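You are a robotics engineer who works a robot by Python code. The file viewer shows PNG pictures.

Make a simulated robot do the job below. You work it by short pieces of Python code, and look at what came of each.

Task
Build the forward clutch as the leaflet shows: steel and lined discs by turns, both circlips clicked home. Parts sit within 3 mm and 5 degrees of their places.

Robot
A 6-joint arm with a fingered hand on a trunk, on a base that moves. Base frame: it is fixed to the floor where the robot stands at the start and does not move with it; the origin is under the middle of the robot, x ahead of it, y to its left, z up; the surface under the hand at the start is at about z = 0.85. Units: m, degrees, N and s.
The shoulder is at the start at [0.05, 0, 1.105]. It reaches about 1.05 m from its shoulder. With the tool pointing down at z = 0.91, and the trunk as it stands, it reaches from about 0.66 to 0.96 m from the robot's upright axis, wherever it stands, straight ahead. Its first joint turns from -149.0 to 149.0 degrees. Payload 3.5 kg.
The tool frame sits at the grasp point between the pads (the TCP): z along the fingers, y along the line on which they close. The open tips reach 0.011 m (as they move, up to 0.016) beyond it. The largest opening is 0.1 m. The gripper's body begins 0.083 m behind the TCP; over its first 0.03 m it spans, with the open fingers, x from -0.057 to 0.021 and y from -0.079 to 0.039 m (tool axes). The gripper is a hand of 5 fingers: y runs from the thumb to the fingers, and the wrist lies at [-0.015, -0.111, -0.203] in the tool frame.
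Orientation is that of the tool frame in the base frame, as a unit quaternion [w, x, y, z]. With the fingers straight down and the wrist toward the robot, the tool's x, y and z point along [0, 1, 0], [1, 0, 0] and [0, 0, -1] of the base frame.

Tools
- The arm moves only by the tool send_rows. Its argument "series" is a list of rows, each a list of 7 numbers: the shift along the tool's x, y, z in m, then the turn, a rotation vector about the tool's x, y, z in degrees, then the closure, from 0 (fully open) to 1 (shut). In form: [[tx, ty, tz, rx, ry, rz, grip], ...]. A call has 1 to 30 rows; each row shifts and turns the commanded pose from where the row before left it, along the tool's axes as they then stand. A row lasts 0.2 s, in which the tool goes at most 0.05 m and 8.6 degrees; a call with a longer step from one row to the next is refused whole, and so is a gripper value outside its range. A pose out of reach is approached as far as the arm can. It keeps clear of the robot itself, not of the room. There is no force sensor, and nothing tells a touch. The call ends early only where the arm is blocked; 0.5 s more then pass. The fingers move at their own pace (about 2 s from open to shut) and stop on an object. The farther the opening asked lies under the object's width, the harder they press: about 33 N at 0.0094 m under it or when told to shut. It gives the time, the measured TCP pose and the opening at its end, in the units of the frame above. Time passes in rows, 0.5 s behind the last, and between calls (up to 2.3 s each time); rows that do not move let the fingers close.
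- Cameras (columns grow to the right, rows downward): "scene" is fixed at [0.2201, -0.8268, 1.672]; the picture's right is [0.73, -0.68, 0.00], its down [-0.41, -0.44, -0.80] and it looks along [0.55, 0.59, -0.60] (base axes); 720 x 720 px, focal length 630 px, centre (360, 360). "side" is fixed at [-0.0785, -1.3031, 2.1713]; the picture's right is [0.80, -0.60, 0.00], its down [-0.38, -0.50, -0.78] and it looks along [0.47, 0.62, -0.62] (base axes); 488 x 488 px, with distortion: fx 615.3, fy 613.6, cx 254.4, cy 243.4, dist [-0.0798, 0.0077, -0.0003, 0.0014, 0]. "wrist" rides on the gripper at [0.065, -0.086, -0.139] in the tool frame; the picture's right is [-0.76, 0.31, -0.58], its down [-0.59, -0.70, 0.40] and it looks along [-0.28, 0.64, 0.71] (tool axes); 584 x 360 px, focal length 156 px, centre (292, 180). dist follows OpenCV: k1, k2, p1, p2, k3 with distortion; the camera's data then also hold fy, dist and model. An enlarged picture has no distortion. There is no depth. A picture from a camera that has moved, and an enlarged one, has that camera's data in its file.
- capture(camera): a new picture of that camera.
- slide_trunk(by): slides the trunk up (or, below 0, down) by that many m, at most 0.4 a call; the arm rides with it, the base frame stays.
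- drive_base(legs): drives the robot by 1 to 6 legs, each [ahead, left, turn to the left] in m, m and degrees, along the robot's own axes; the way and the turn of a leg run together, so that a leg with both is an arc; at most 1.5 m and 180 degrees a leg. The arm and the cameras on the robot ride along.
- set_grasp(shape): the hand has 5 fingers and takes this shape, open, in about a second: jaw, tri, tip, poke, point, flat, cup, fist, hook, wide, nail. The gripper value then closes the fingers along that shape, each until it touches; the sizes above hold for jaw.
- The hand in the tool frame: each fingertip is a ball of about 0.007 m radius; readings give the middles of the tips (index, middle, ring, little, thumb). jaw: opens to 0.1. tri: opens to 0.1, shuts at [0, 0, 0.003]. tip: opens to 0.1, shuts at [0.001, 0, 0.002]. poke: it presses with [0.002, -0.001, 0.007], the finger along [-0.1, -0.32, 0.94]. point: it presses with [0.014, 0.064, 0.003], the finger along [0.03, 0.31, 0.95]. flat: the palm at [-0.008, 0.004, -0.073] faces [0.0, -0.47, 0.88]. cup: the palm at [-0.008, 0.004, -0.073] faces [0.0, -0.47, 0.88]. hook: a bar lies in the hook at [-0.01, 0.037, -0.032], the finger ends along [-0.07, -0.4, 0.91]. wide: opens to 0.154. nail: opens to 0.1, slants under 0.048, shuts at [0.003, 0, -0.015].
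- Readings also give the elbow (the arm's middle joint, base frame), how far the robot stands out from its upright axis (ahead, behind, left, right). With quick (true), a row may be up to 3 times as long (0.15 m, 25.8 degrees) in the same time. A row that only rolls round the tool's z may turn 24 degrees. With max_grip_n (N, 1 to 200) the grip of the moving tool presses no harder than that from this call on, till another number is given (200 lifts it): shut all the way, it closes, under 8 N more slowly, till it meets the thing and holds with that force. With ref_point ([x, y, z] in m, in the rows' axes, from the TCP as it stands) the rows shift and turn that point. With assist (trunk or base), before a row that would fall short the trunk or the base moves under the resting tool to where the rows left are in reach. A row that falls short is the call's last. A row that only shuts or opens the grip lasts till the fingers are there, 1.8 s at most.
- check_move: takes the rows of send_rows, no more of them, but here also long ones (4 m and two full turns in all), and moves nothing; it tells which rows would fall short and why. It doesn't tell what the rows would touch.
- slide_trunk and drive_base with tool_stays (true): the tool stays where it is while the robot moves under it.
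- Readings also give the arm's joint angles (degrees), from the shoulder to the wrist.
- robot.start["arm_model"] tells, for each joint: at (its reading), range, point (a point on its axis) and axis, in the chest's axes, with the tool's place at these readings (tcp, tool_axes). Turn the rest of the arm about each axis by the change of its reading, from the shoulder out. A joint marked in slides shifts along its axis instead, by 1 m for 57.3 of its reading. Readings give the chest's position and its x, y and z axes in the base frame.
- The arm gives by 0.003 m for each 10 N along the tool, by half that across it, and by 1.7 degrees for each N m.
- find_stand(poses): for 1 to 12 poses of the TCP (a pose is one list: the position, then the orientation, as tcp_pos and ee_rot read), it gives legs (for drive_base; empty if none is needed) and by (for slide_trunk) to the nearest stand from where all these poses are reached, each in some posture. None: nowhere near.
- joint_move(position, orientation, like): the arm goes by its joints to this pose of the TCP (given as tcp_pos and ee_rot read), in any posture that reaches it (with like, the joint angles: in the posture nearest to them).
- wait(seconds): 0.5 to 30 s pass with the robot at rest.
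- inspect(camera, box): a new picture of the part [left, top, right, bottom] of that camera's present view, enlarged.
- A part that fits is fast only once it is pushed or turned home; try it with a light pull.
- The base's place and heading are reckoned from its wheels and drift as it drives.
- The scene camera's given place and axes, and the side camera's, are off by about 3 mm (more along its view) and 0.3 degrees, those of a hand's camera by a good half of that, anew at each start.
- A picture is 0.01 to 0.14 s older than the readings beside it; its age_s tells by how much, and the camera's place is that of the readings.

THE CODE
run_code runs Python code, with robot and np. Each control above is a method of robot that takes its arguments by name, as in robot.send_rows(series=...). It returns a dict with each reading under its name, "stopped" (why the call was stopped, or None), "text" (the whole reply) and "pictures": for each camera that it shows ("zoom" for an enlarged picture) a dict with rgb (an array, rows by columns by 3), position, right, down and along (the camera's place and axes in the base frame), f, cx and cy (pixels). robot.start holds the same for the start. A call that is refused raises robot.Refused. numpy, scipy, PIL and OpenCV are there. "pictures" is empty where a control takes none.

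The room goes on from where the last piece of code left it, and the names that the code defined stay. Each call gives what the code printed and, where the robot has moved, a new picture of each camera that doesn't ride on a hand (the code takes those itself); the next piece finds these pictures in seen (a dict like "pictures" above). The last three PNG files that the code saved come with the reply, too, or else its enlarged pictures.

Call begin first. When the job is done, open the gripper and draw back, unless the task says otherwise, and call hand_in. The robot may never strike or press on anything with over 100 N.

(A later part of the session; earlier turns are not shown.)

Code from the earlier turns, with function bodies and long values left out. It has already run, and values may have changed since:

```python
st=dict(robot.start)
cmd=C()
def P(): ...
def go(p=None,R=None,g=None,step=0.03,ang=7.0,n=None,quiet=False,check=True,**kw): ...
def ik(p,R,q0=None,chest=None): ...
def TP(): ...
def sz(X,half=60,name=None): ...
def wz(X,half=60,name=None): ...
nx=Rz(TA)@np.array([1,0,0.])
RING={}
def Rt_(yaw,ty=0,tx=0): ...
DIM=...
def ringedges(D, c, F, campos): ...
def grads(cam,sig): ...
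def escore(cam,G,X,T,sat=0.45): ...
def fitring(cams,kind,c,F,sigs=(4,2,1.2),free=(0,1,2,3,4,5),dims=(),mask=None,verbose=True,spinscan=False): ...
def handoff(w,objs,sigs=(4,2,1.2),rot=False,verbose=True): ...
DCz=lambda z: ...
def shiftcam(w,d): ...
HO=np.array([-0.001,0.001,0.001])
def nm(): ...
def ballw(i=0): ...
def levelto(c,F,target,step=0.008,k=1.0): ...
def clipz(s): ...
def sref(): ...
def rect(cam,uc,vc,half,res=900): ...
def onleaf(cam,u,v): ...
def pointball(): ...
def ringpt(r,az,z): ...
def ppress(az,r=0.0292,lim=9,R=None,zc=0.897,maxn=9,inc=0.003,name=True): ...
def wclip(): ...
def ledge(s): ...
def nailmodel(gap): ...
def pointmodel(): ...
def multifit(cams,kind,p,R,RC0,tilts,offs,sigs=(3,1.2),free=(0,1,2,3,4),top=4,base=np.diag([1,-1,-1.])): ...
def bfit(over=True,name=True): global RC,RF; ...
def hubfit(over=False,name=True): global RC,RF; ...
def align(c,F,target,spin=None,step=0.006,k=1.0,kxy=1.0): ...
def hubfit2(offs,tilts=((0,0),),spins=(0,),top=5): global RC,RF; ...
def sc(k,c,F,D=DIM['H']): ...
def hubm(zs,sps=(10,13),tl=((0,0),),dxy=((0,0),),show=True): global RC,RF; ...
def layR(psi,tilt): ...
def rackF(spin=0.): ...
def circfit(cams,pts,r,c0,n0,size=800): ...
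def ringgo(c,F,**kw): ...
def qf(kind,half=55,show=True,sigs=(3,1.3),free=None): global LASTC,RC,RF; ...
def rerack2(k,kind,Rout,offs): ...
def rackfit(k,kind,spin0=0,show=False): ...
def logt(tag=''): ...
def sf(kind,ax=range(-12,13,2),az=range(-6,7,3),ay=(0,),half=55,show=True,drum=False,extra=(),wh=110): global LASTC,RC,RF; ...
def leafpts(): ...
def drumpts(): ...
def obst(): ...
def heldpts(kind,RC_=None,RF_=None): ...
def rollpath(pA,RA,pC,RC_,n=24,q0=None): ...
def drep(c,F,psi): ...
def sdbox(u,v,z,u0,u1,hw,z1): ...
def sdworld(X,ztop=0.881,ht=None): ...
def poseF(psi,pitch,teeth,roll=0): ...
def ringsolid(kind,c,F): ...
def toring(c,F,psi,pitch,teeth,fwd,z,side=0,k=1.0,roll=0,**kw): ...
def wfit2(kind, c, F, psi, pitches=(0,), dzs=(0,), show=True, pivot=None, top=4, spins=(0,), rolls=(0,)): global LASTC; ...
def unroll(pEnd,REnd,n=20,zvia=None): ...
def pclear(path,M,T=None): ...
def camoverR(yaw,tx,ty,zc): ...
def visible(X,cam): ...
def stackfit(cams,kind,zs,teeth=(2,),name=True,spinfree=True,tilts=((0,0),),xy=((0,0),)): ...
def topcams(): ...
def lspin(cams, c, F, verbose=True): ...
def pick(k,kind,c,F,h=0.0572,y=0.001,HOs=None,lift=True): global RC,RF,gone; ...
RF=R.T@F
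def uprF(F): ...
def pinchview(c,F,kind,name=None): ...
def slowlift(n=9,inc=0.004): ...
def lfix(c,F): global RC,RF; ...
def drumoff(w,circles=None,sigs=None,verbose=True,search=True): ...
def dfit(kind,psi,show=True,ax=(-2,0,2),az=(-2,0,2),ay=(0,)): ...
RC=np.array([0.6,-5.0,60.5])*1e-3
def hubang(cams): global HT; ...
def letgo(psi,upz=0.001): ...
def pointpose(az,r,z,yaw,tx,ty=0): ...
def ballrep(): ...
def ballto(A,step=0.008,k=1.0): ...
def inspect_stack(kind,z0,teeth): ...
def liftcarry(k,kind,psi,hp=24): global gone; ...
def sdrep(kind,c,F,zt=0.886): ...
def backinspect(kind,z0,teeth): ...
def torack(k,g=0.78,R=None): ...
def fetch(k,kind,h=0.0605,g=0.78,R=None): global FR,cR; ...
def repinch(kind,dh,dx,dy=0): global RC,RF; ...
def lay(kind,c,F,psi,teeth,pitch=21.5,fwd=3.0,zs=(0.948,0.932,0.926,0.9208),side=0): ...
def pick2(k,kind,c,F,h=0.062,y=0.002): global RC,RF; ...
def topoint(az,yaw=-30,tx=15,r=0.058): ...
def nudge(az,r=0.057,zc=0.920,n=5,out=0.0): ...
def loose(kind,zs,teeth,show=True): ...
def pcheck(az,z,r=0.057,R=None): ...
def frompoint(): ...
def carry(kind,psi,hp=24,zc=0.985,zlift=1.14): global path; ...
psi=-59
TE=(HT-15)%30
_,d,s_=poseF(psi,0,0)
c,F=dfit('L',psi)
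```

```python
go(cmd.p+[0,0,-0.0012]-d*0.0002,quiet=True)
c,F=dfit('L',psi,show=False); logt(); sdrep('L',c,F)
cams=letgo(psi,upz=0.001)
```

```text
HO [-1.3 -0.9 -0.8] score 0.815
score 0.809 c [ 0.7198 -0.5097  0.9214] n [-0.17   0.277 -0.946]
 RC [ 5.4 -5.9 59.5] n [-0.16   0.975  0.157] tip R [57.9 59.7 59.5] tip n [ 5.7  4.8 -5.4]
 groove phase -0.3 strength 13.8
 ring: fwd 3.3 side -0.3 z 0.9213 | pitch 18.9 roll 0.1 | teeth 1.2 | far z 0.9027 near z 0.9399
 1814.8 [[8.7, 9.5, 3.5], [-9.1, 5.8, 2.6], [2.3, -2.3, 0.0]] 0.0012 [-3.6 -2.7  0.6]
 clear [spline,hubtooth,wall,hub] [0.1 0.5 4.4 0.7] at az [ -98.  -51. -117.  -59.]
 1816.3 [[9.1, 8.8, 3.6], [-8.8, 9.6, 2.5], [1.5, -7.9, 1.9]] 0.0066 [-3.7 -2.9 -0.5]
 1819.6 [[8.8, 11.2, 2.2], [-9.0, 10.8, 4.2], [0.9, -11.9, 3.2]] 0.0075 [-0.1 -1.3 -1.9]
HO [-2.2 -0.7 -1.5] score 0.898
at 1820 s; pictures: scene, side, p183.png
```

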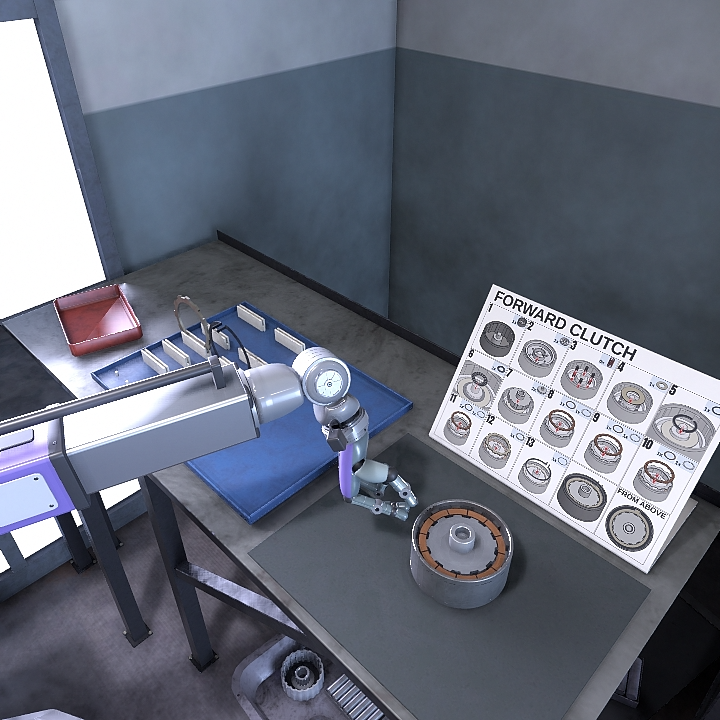

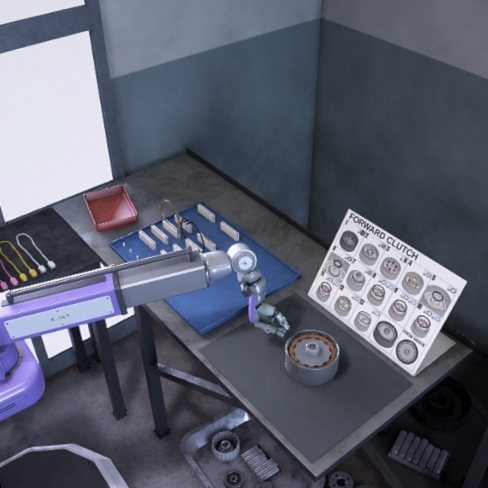

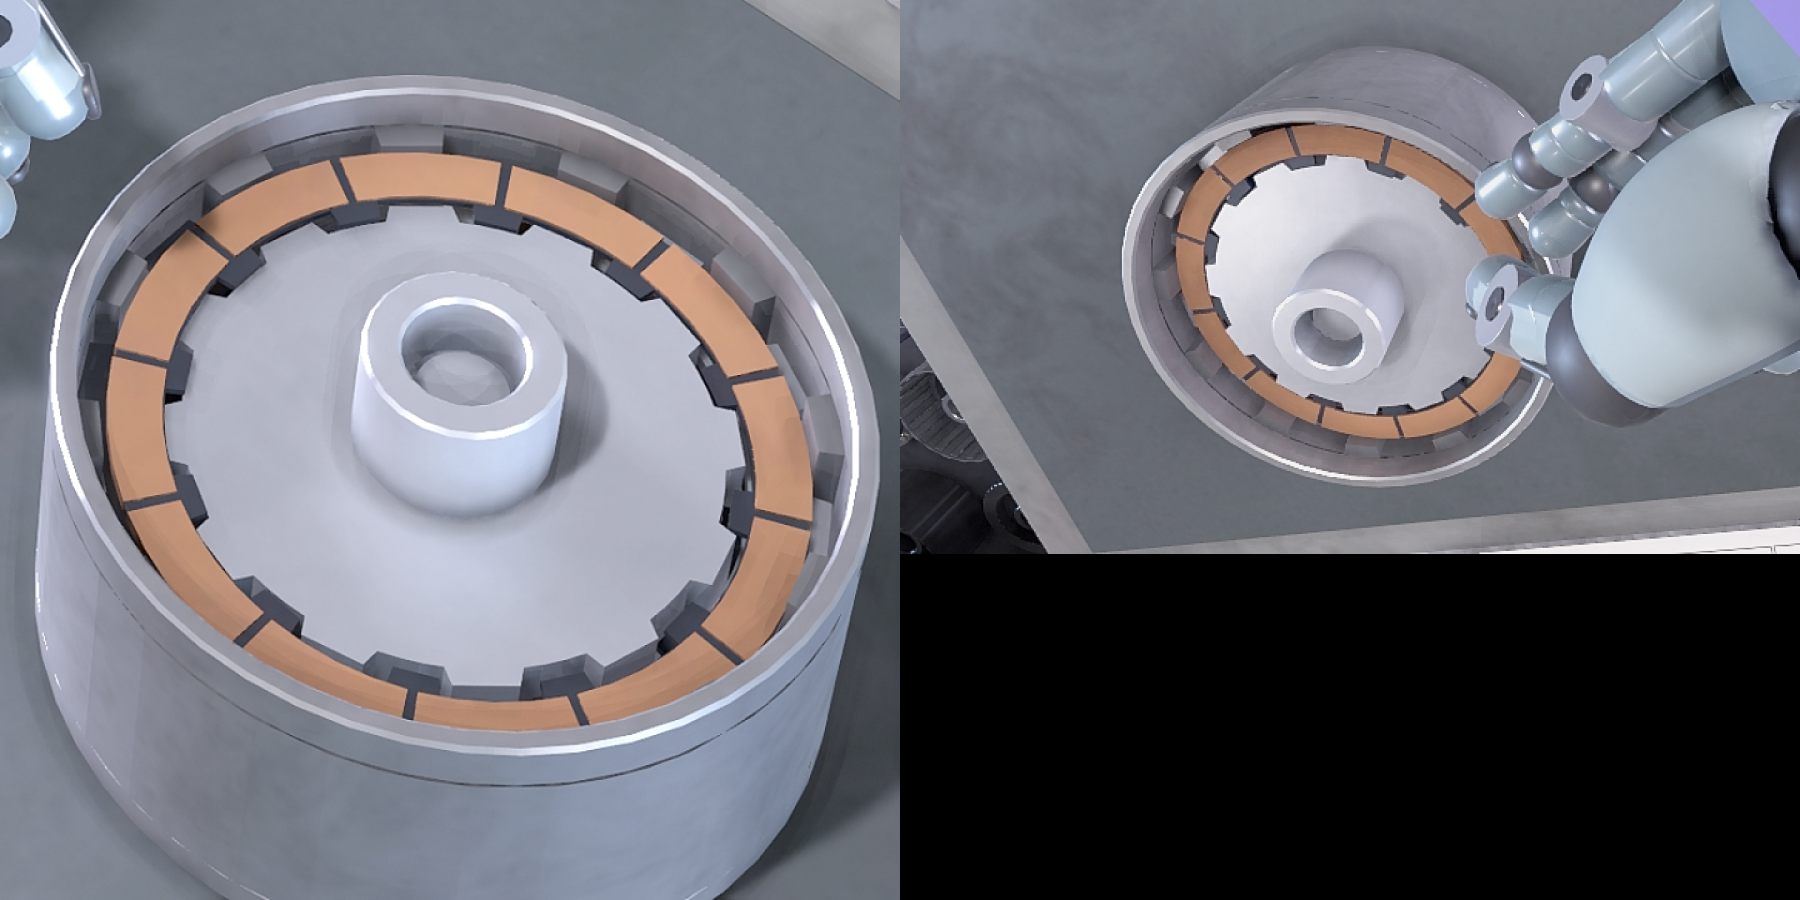

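```python
c,F=stackfit(cams,'L',np.arange(0.899,0.908,0.001),teeth=(0,2,4))
```

```text
score 0.86 off 0.5 -0.2 z 0.9023 tilt -0.1 -3.2 teeth 2.4
at 1820 s; pictures: p184.png
```

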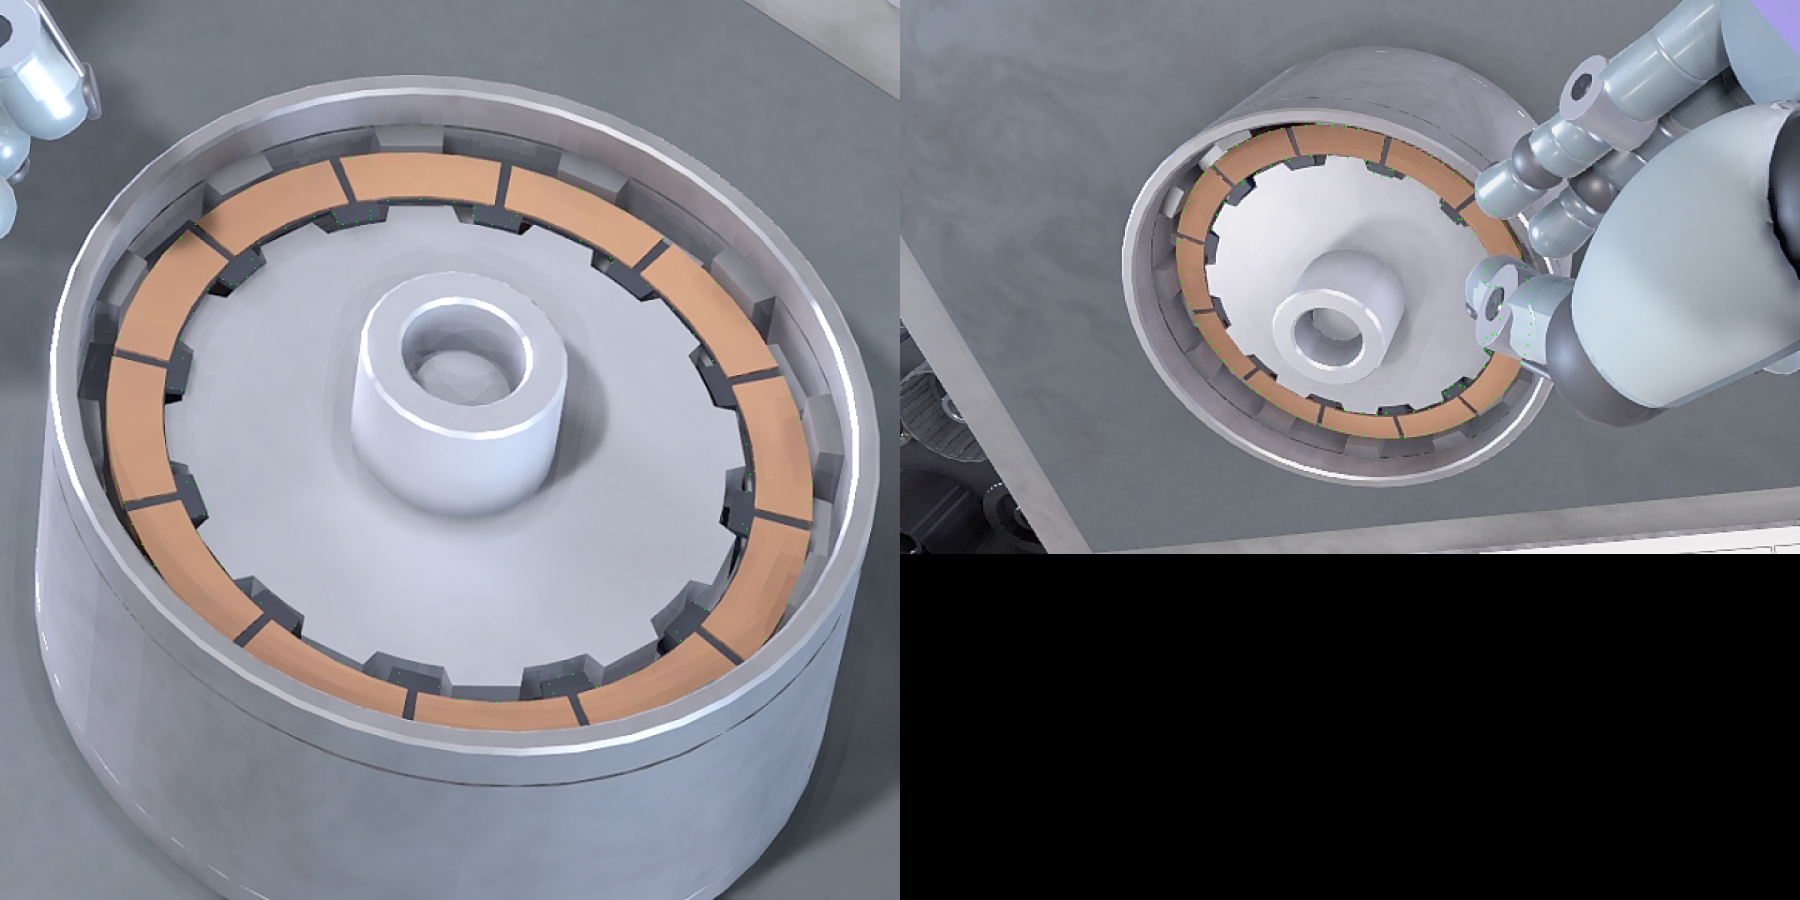

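```python
topoint(100)
pcheck(100,0.908)
nudge(100,zc=0.918,out=0.0007,n=5)
```

```text
HO [-1.1 -0.3  0.5] score 0.597
 ball r 57.4 az 99.6 z 0.9354 zerr -1.6 [14.1 62.5 -4.1]
clear finger 0.6 rest 11.0 [ 29.  94.   0.  12.  -0. -72.   1.]
 ball r 57.0 az 100.2 z 0.9184 zerr -1.0 [14.1 62.5 -4.1]
 ball r 56.9 az 99.5 z 0.9158 zerr -2.2 [14.1 62.5 -4.1]
 ball r 57.1 az 100.2 z 0.9145 zerr -0.8 [14.1 62.5 -4.1]
 ball r 56.9 az 99.6 z 0.9115 zerr -0.7 [13.8 63.1 -3.1]
 ball r 58.3 az 99.4 z 0.9100 zerr 0.0 [13.8 63.1 -3.1]
 ball r 60.0 az 101.3 z 0.9085 zerr -0.5 [14.  60.5 -3.3]
at 1839 s; pictures: scene, side, p185.png
```

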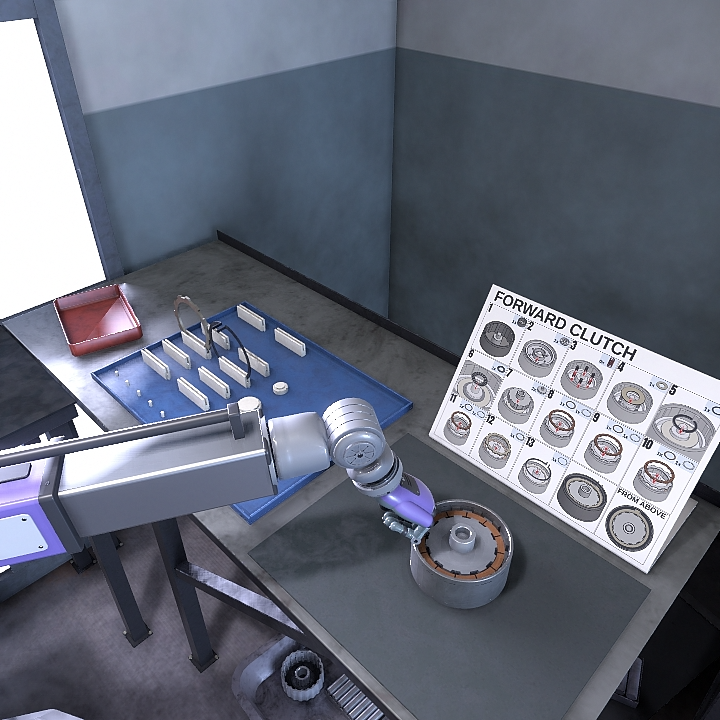

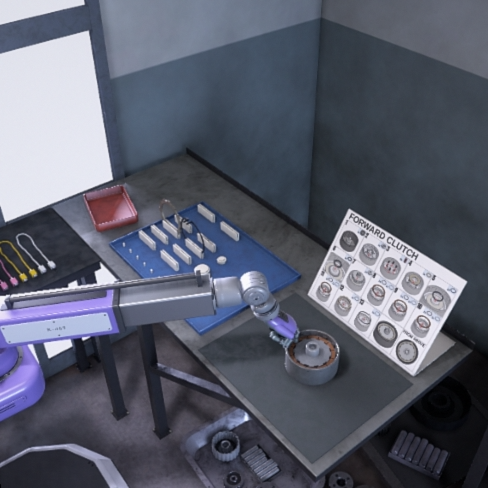

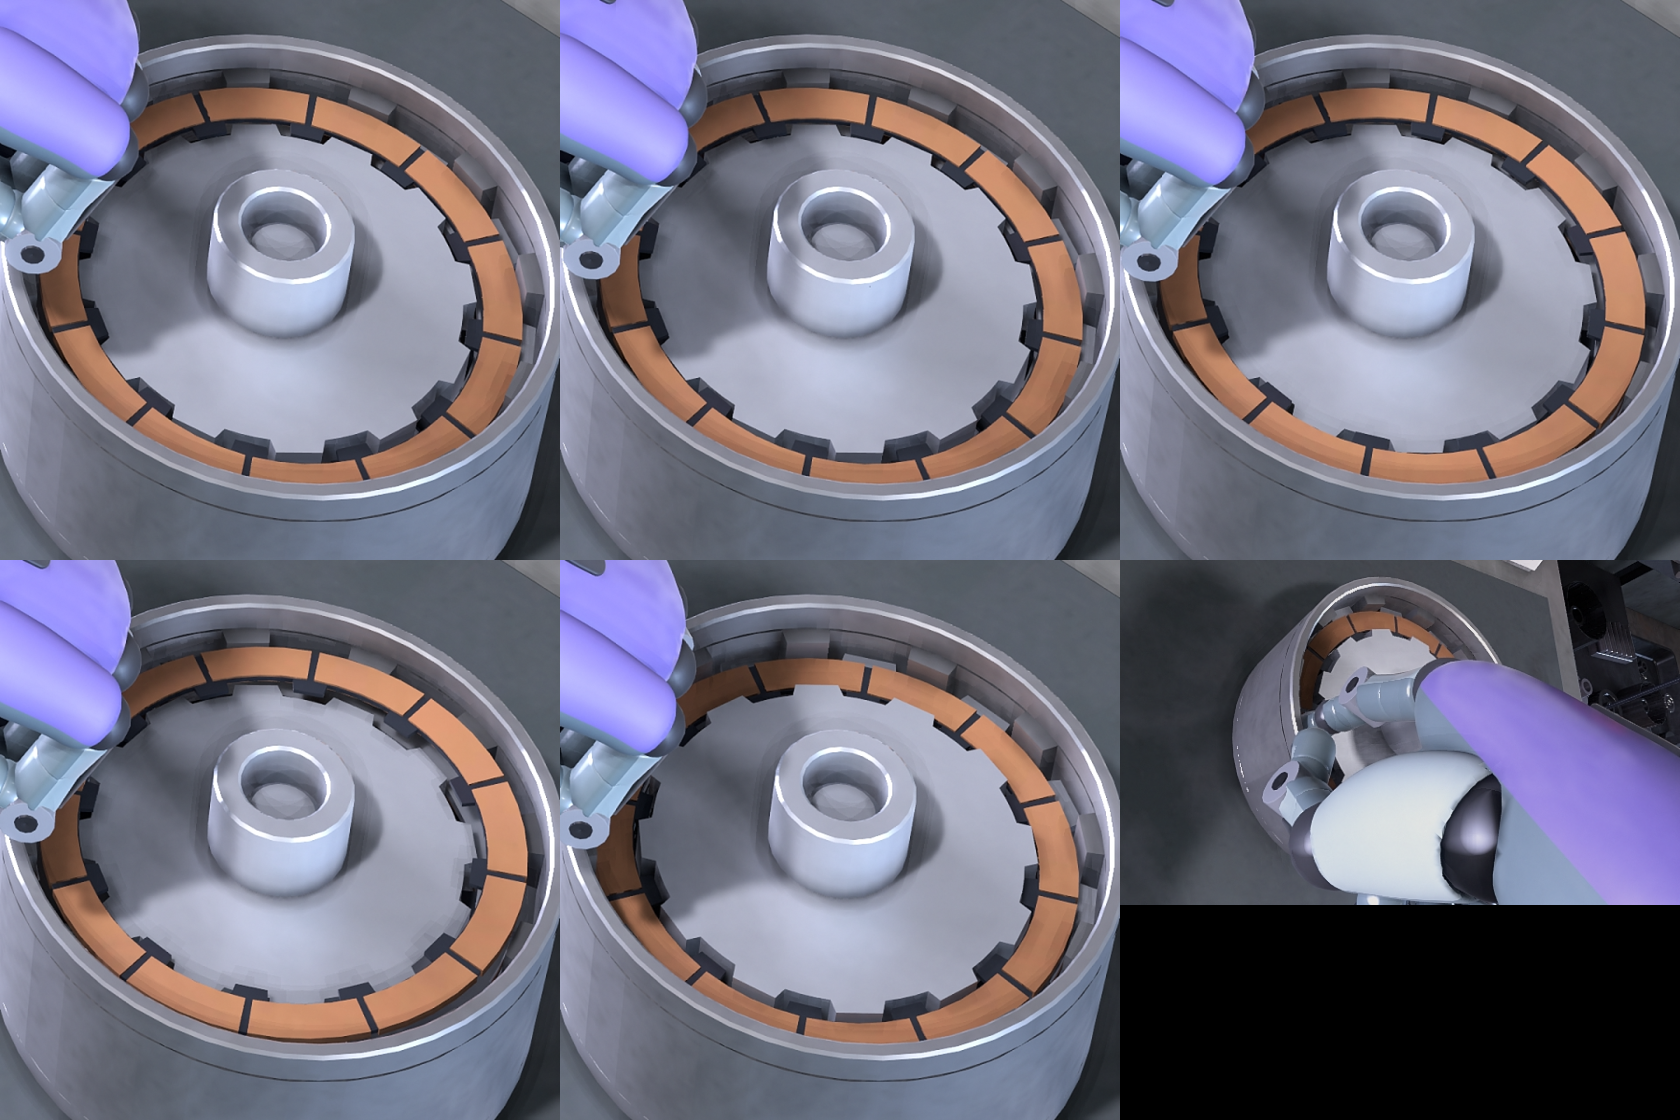

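```python
go(cmd.p+[0,-0.002,0.002],quiet=True); frompoint()
r=inspect_stack('L',0.9003,(0,2,4))
```

```text
HO [-1.5 -0.3 -0.9] score 0.820
score 0.91 off -0.6 0.5 z 0.9005 tilt -0.5 -0.1 teeth 2.1
hub teeth 15.9 off [0.2 0.5]
at 1848 s; pictures: scene, side, p186.png
```

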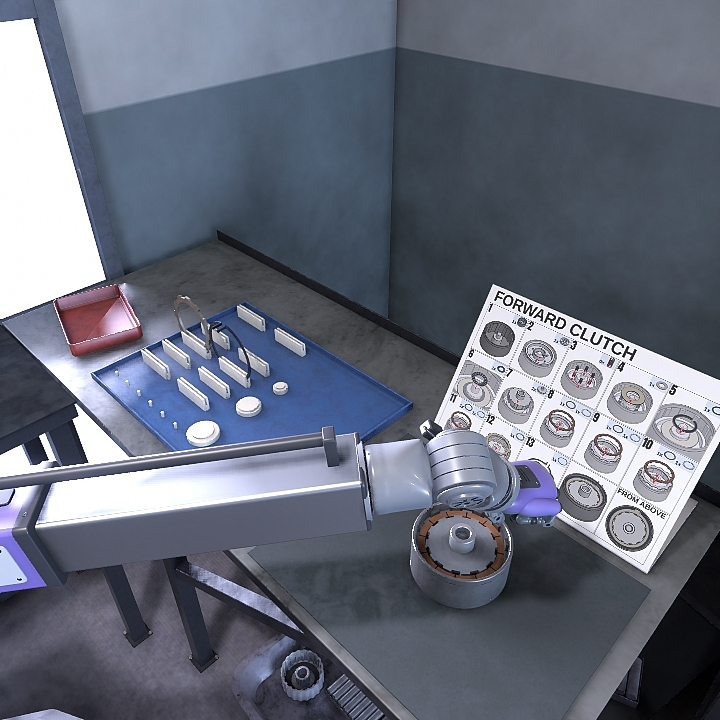

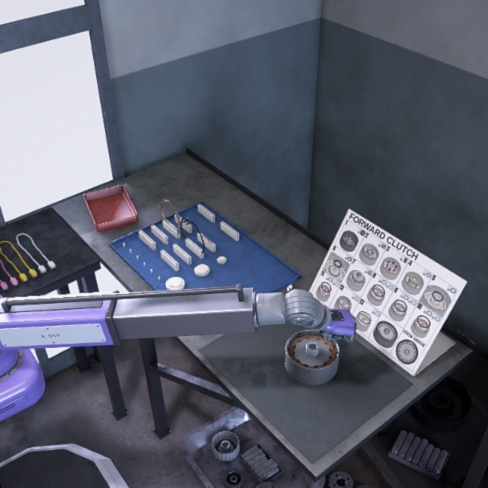

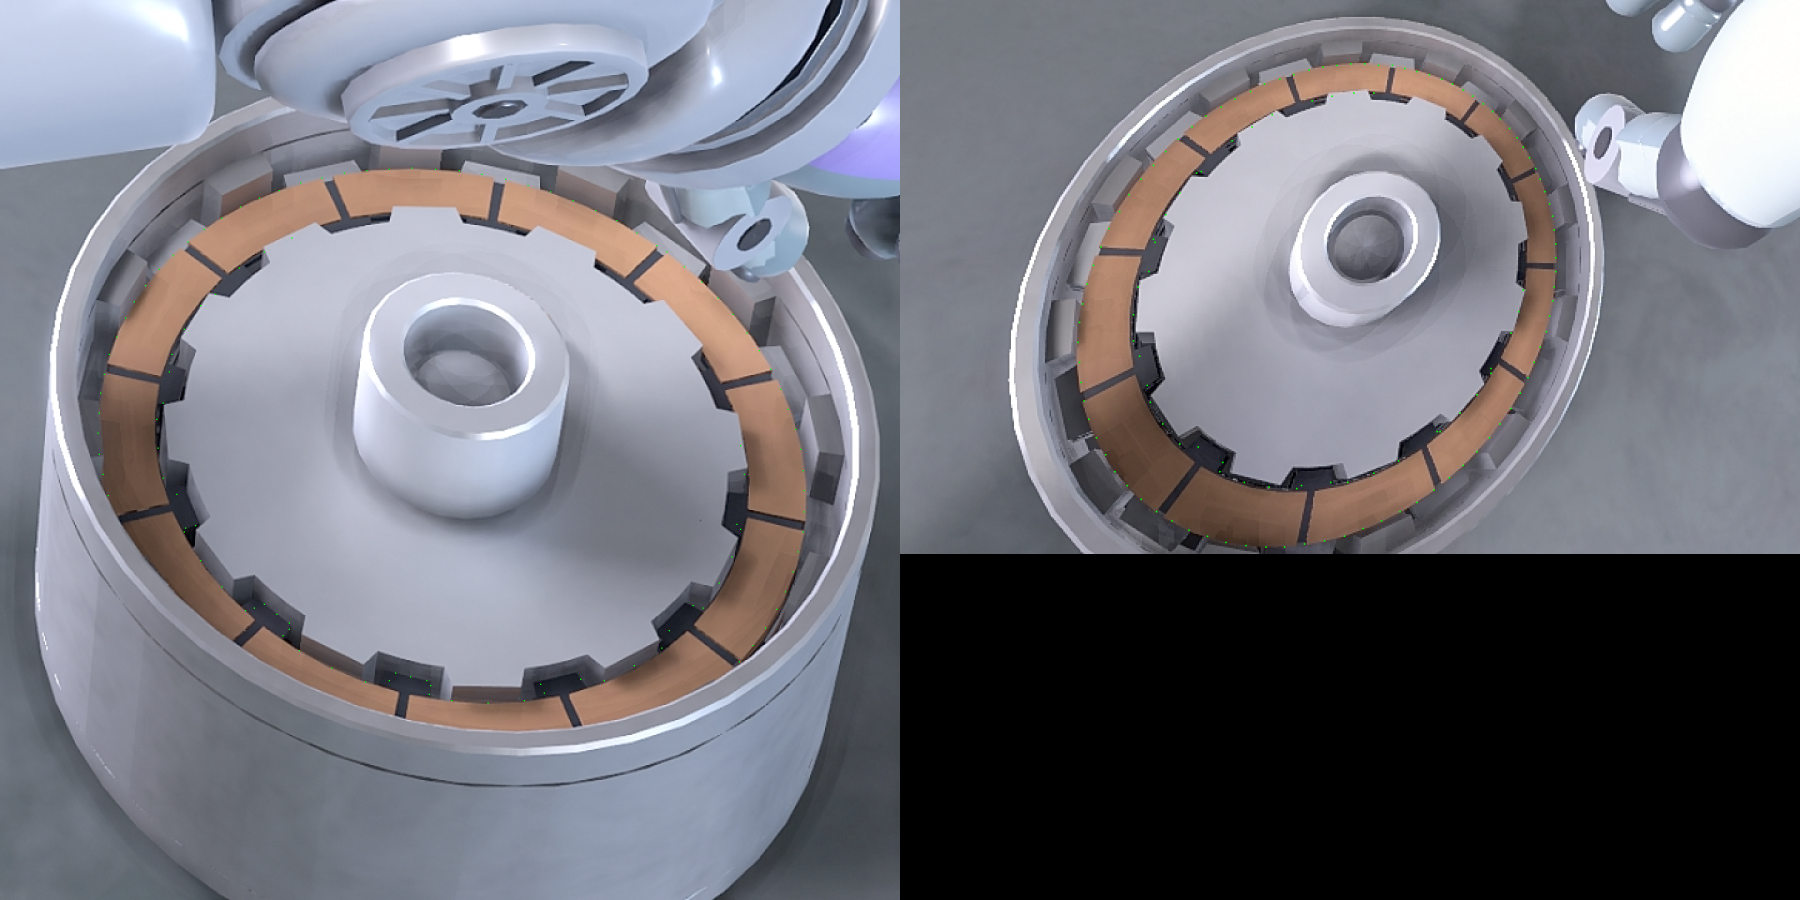

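```python
print(DIM['P'],DIM['S'])
torack('PP',g=0.76)
c,F,v=rackfit('PP','P'); cR,FR=c.copy(),F.copy(); print(c-RING['PP'])
```

```text
{'Ri': 0.0524, 'Ro': 0.0626, 'Rt': 0.067, 'w': 0.015, 't': 0.005} {'Ri': 0.0524, 'Ro': 0.0626, 'Rt': 0.067, 'w': 0.015, 't': 0.0025}
hand off [-1.6 -0.7  0.6] score 0.675
ring c [0.7248 0.2467 0.9185] n [ 0.999  0.039 -0.002] score 0.689 {}
in tool [ 2.4 -0.7 98.1] HO [-3.6  1.7  1.1] tilt -0.1 twist 0.3 spin 0.4
[-0.0001  0.0004 -0.0005]
at 1854 s; pictures: scene, side, 3827_zoom.png, 3828_zoom.png
```

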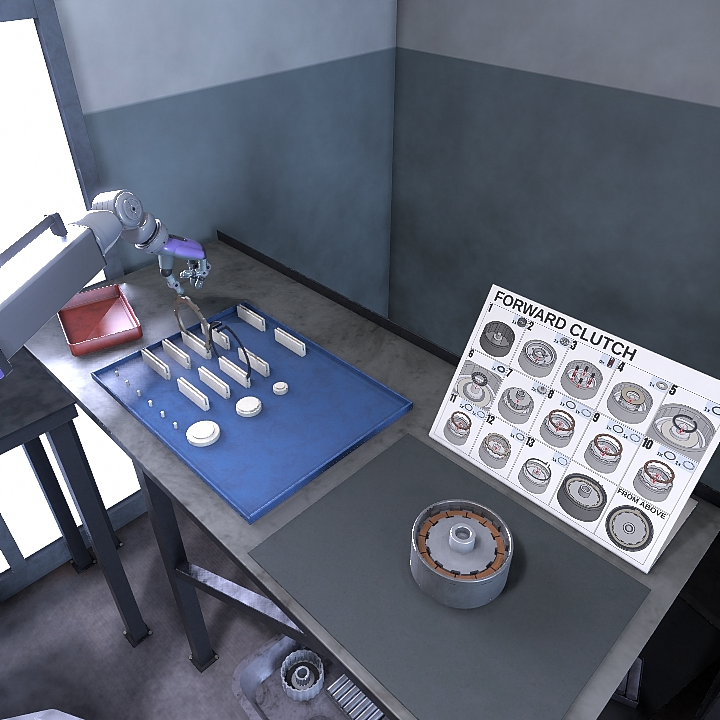

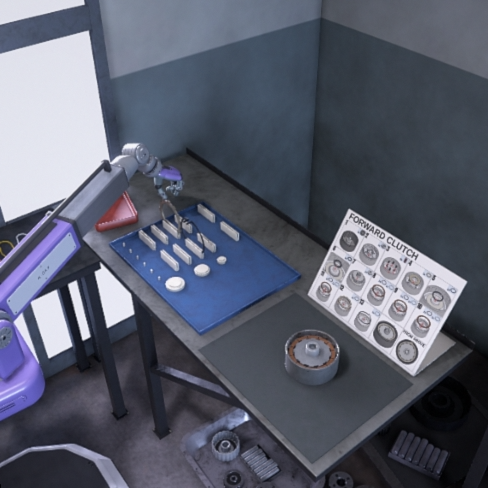

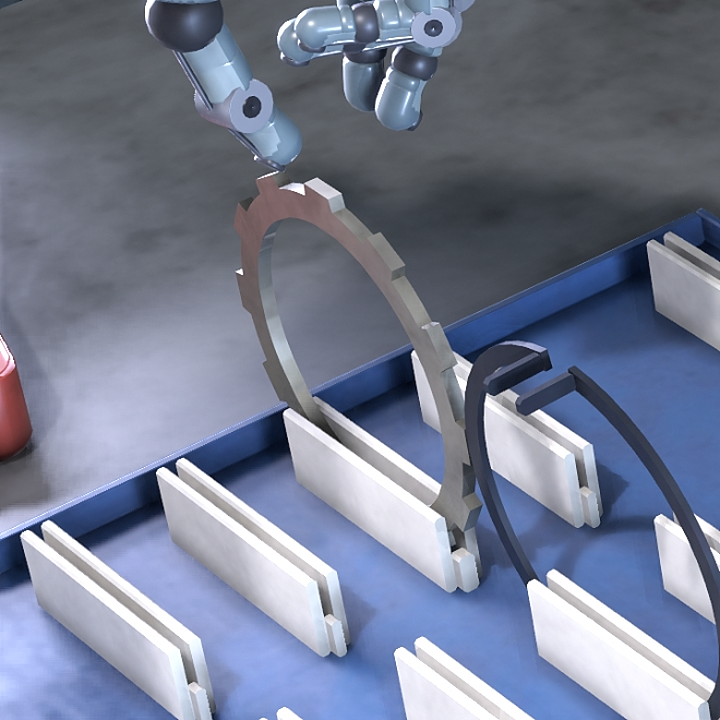

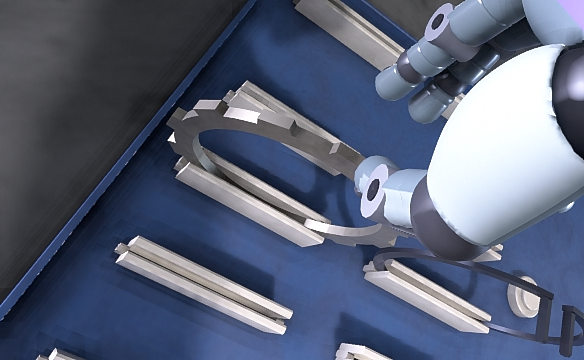

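```python
c[2]=RING['PP'][2]; cR=c.copy()
c,F=pick2('PP','P',c,F,h=0.063,y=0.002)
```

```text
in tool [ 3.8  1.8 93.3] HO [-4.5  0.6  3.1]
in tool [ 2.5 -4.7 73.3] HO [ 2.5  0.5 -2.9]
in tool [ 2.3 -0.2 71.9] HO [-0.2  0.7  2.7]
offs [[-1.7, -1.5, 3.3], [4.8, -1.0, -3.1], [1.6, -1.4, 3.3]] errs [ 1.   0.3 -0.2  1.2 -0.2]
 1862.7 [[8.1, 7.0, 2.0], [-9.9, 7.3, 2.8], [1.5, -5.7, 1.1]] 0.0016 [ 5.6 -3.3  0.9]
score 0.643 c [0.7271 0.2478 0.9177] n [ 0.999  0.039 -0.029]
 RC [ 1.2  4.1 63.5] n [0.008 0.999 0.032] tip R [62.  61.8 62.1] tip n [  1.    1.2 -11.8]
true tips R [60.  59.8 60.1]
lean at top 3.1 mm read h 63.5
at 1863 s; pictures: scene, side, p187.png
```

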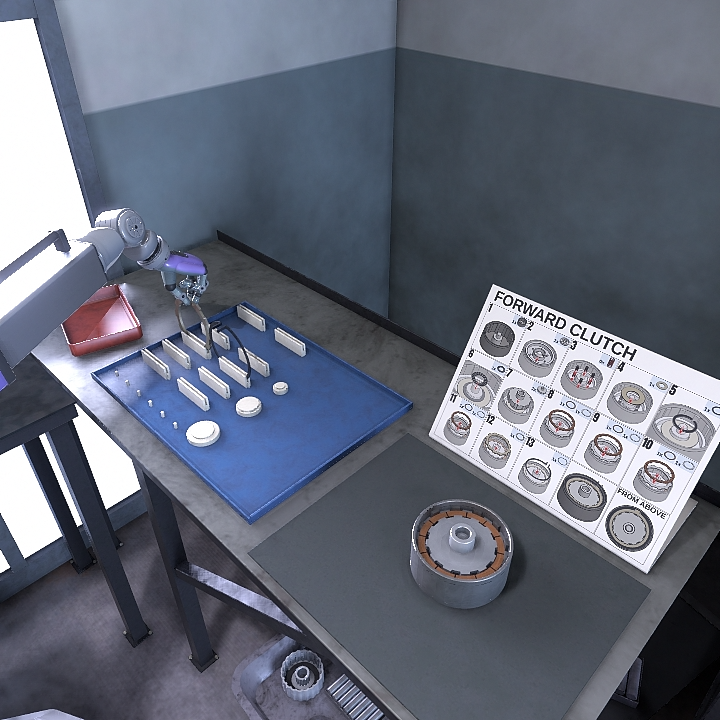

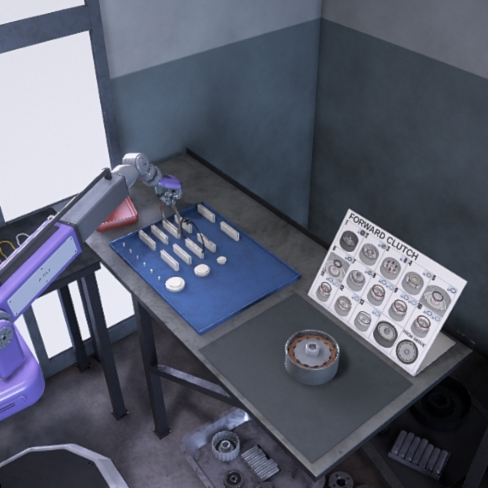

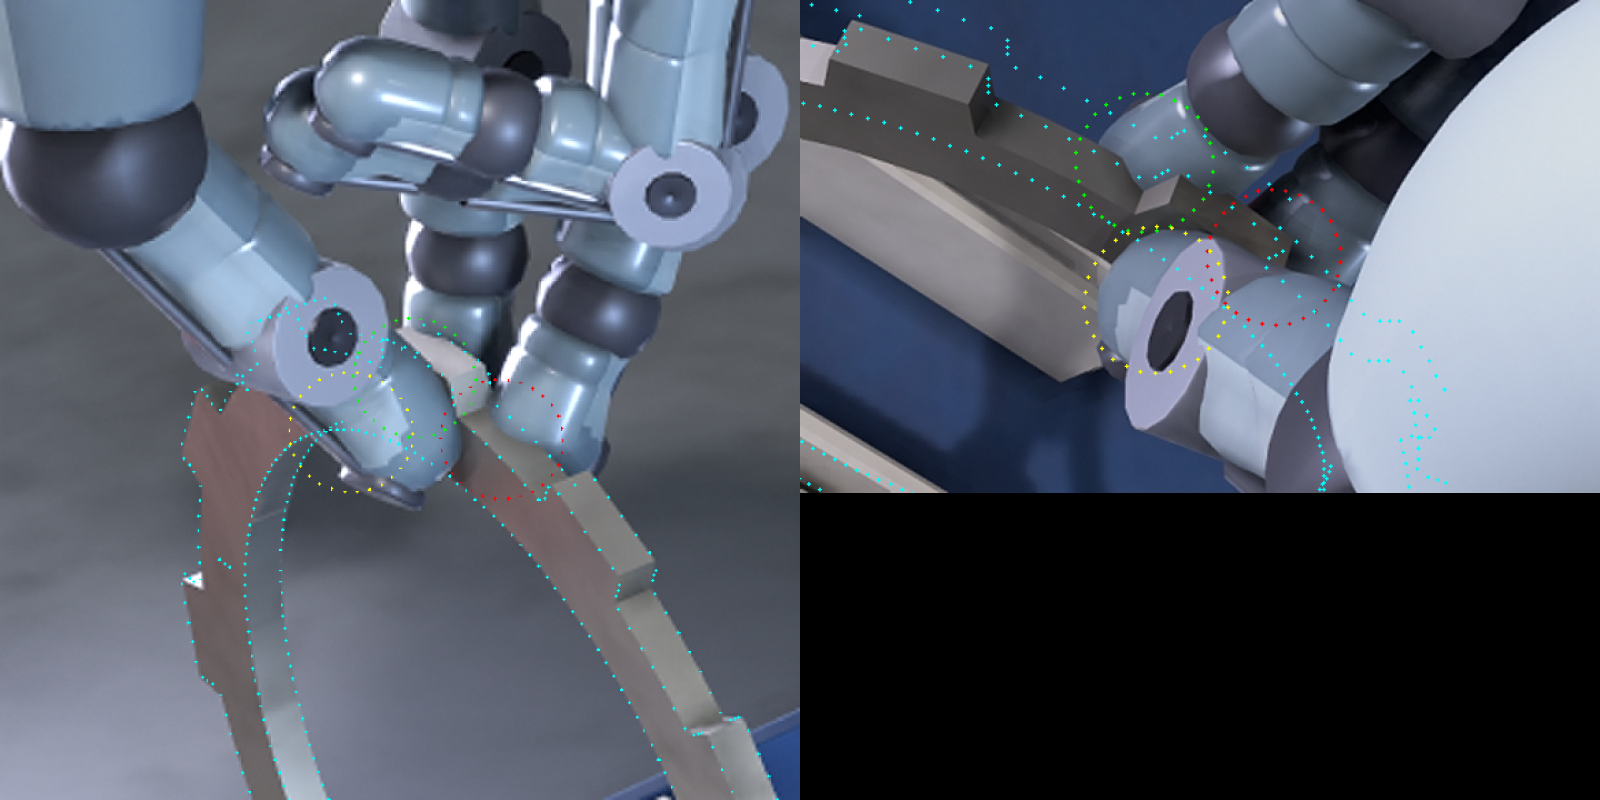

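```python
go(cmd.p-nx*0.003,quiet=True); logt()
def refit(kind,c,F,show=True):
    s=sz(c,55); w=wz(c-HO,110)
    c1,F1,_=fitring([s],kind,c,F,sigs=(2.5,1.2),free=(0,1,2,3,4) if kind=='L' else (0,1,2,3,4,5))
    best=None
    for dx in (-0.004,-0.002,0,0.002,0.004):
        w_=shiftcam(w,HO+[dx,0,0]); d=handoff(w_,[(DIM[kind],c1,F1)],verbose=False); w2=shiftcam(w,HO+[dx,0,0]+d)
        X,T=ringedges(DIM[kind],c1,F1,np.array(w2['position'])); sc_=escore(w2,grads(w2,1.2),X,T)
        if best is None or sc_>best[0]: best=(sc_,HO+[dx,0,0]+d)
    HO[:]=best[1]; print('HO',(HO*1000).round(1),'score %.2f'%best[0])
    global RC,RF
    p,R=TP(); RC=R.T@(c1-p-HO); RF=R.T@F1
    c,F=qf(kind,show=False)
    if show: pinchview(c,F,kind)
    return c,F
c,F=refit('P',cR,FR); print('lean at top %.1f mm'%(-F[2,2]*0.11*1000),'read h %.1f'%((cR-P())@cmd.R[:,2]*1000))
```

```text
1863.3 [[7.1, 7.2, 1.3], [-9.9, 7.3, 2.8], [1.5, -5.7, 1.1]] 0.0021 [ 4.2 -5.2  0.8]
ring c [0.7246 0.2459 0.9187] n [ 0.999  0.033 -0.   ] score 0.668 {}
HO [ 1.8  0.6 -0.7] score 0.74
ring c [0.7245 0.2458 0.9186] n [ 0.999  0.034 -0.002] score 0.711 {}
 RC [ 1.8  0.5 62.7] tips in ring [[61.4, -5.6, 6.3], [60.0, 11.4, 6.3], [61.5, -0.0, -6.6]]
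true tips R [59.7 59.1 59.5]
lean at top 0.3 mm read h 63.4
at 1863 s; pictures: scene, side, p188.png
```

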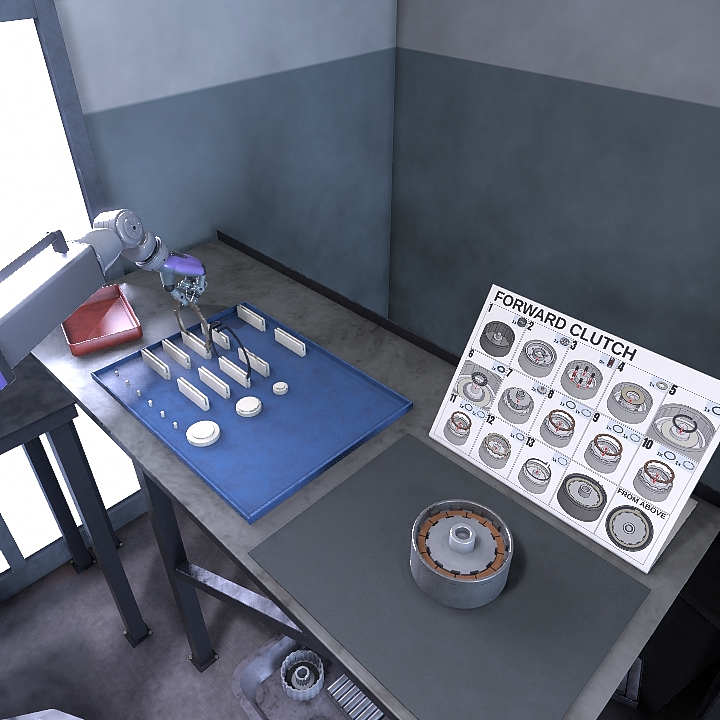

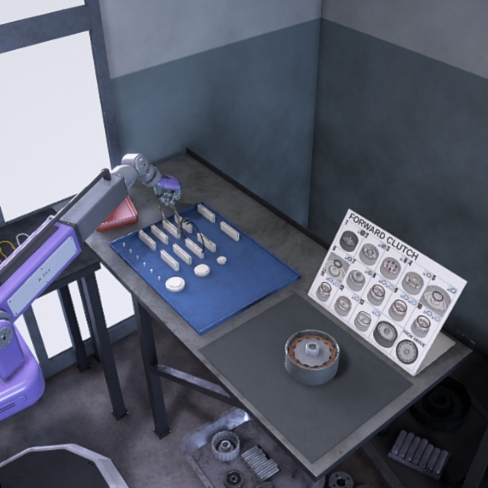

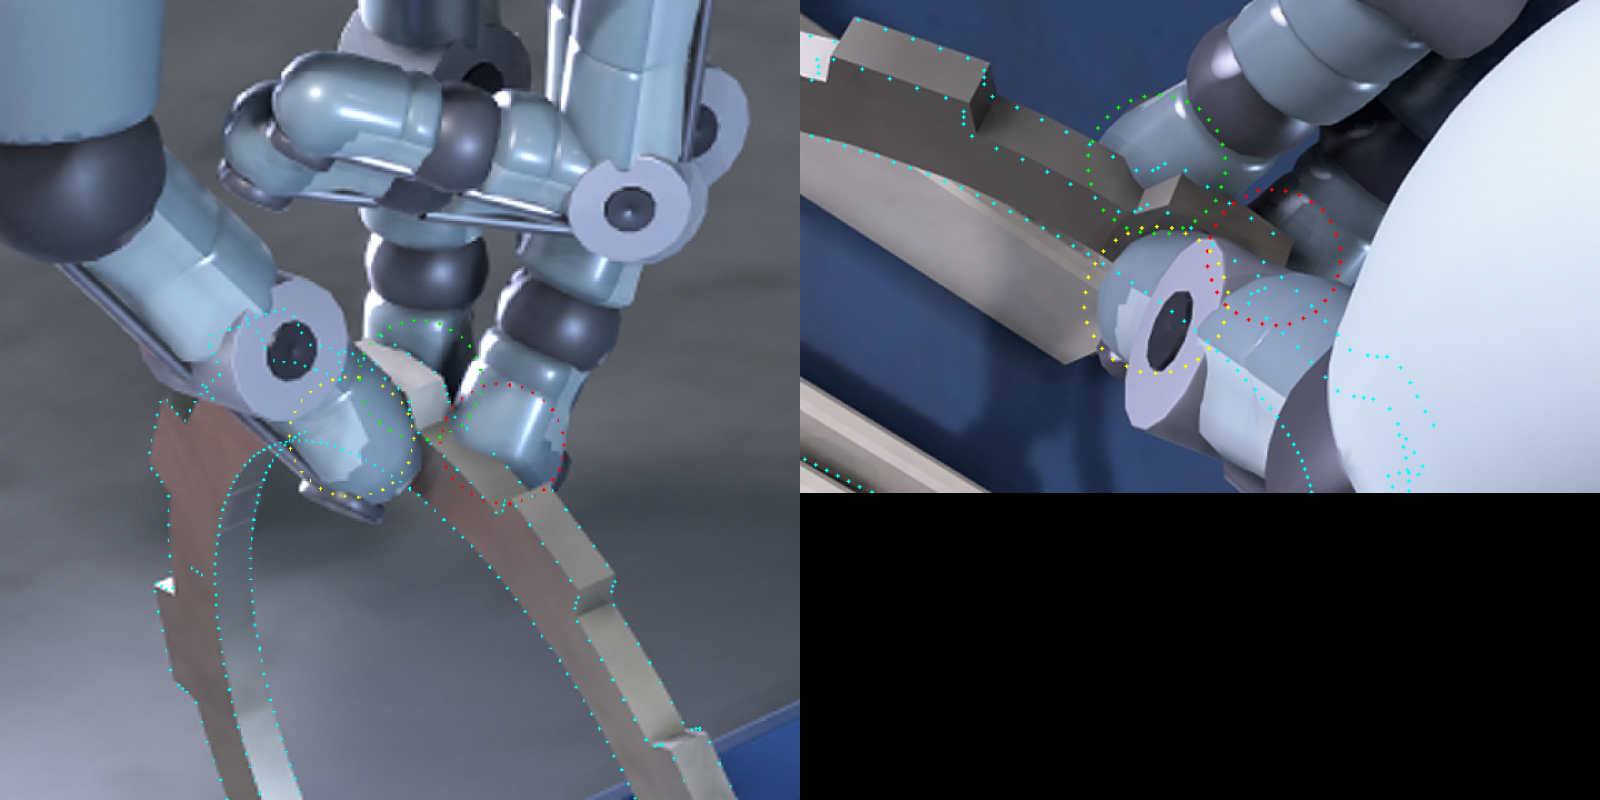

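View /workdir/runs/start0/p156.png

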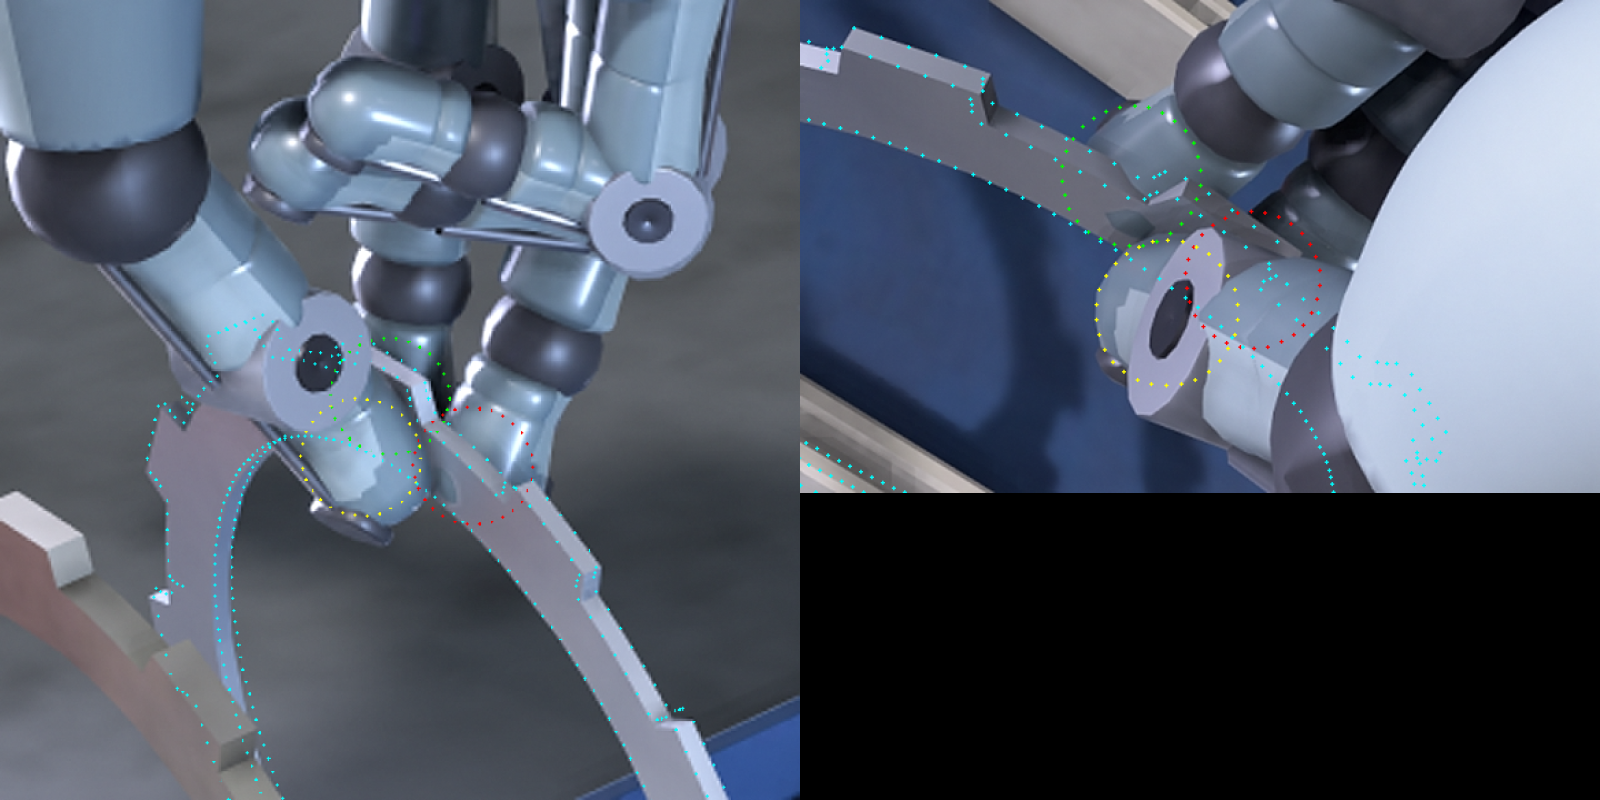

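```python
psi=-58
for hp in (24,35,45,55,65,75):
    RL=layR(psi,hp); _,d,s_=poseF(psi,0,0); far=DCz(0.905)+d*0.06; cc=far-RL[:,2]*0.065; pC=cc-RL@np.array([0,0,0.063])
    q,m,cost=ik(pC,RL,q0=[21,95,0,13,-18,-77,-149]); print(hp,pC.round(3),q.round(1),'%.1e'%cost)
```

```text
24 [ 0.688 -0.458  0.957] [  21.6   93.1    0.    11.4  -17.8  -69.9 -141. ] 9.0e-30
35 [ 0.695 -0.469  0.978] [  24.    96.5    0.    13.9  -10.1  -81.5 -145.9] 3.8e-30
45 [ 0.702 -0.481  0.996] [  26.1   98.5    0.    16.6   -4.2  -91.6 -148.6] 1.6e-30
55 [ 0.711 -0.495  1.01 ] [  28.3   99.5    0.    19.6    1.  -101.2 -150.2] 1.7e-30
65 [ 0.722 -0.512  1.021] [  30.2   99.7    0.    22.7    5.9 -110.2 -150.8] 5.0e-30
75 [ 0.733 -0.529  1.029] [  32.    99.2    0.    25.7   10.8 -118.7 -150.5] 8.0e-29
at 1863 s; pictures: none, as the robot has not moved
```

```python
pA=np.array([0.665,-0.26,1.045]); RA=Rt_(-15)
for hp in (24,40):
    RL=layR(psi,hp); pC=DCz(0.995)-RL@RC
    path,qA,qC=rollpath(pA,RA,pC,RL); print('hp',hp,qA.round(),qC.round())
    q=qA
    for p_,R_ in path[1::2]:
        g=R_.T@np.array([0,0,-1.]); q=ik(p_,R_,q)[0]; print('  g in tool',g.round(2),q.round())
```

```text
hp 24 [ 16. 104.   0.   7.   1. -67.  -2.] [  21.   98.    0.   12.  -17.  -75. -143.]
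  g in tool [0.17 0.04 0.98] [ 16. 104.   0.   7.  -1. -68. -16.]
  g in tool [0.32 0.12 0.94] [ 16. 104.   0.   8.  -3. -69. -30.]
  g in tool [0.44 0.23 0.87] [ 16. 103.   0.   9.  -4. -70. -44.]
  g in tool [0.51 0.35 0.78] [ 16. 103.   0.   9.  -6. -70. -58.]
  g in tool [0.53 0.49 0.69] [ 16. 102.   0.   9.  -8. -71. -73.]
  g in tool [0.5  0.62 0.6 ] [ 17. 101.   0.  10.  -9. -71. -88.]
  g in tool [0.42 0.74 0.52] [  17.  101.    0.   10.  -11.  -72. -102.]
  g in tool [0.31 0.83 0.46] [  18.  100.    0.   10.  -12.  -73. -117.]
  g in tool [0.17 0.89 0.42] [  19.  100.    0.   10.  -13.  -73. -133.]
  g in tool [0.06 0.91 0.41] [  20.   99.    0.   10.  -15.  -74. -142.]
  g in tool [0.03 0.91 0.41] [  21.   99.    0.   11.  -16.  -74. -142.]
  g in tool [-0.    0.91  0.41] [  21.   98.    0.   12.  -17.  -75. -143.]
hp 40 [ 16. 104.   0.   7.   1. -67.  -2.] [  25.  101.    0.   15.   -7.  -90. -147.]
  g in tool [0.16 0.06 0.99] [ 17. 104.   0.   8.   0. -69. -16.]
  g in tool [0.29 0.14 0.95] [ 17. 104.   0.   9.  -1. -71. -31.]
  g in tool [0.38 0.25 0.89] [ 17. 104.   0.   9.  -2. -73. -46.]
  g in tool [0.43 0.37 0.82] [ 17. 103.   0.  10.  -3. -75. -61.]
  g in tool [0.44 0.5  0.75] [ 18. 103.   0.  11.  -3. -77. -76.]
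  g in tool [0.4  0.61 0.69] [ 19. 103.   0.  11.  -4. -79. -91.]
  g in tool [0.33 0.7  0.64] [  19.  102.    0.   12.   -4.  -81. -106.]
  g in tool [0.24 0.76 0.6 ] [  20.  102.    0.   12.   -5.  -83. -122.]
  g in tool [0.13 0.8  0.59] [  22.  102.    0.   12.   -5.  -85. -137.]
  g in tool [0.06 0.8  0.6 ] [  23.  102.    0.   13.   -6.  -86. -147.]
  g in tool [0.03 0.78 0.62] [  24.  102.    0.   14.   -6.  -88. -147.]
  g in tool [-0.    0.77  0.64] [  25.  101.    0.   15.   -7.  -90. -147.]
at 1863 s; pictures: none, as the robot has not moved
```

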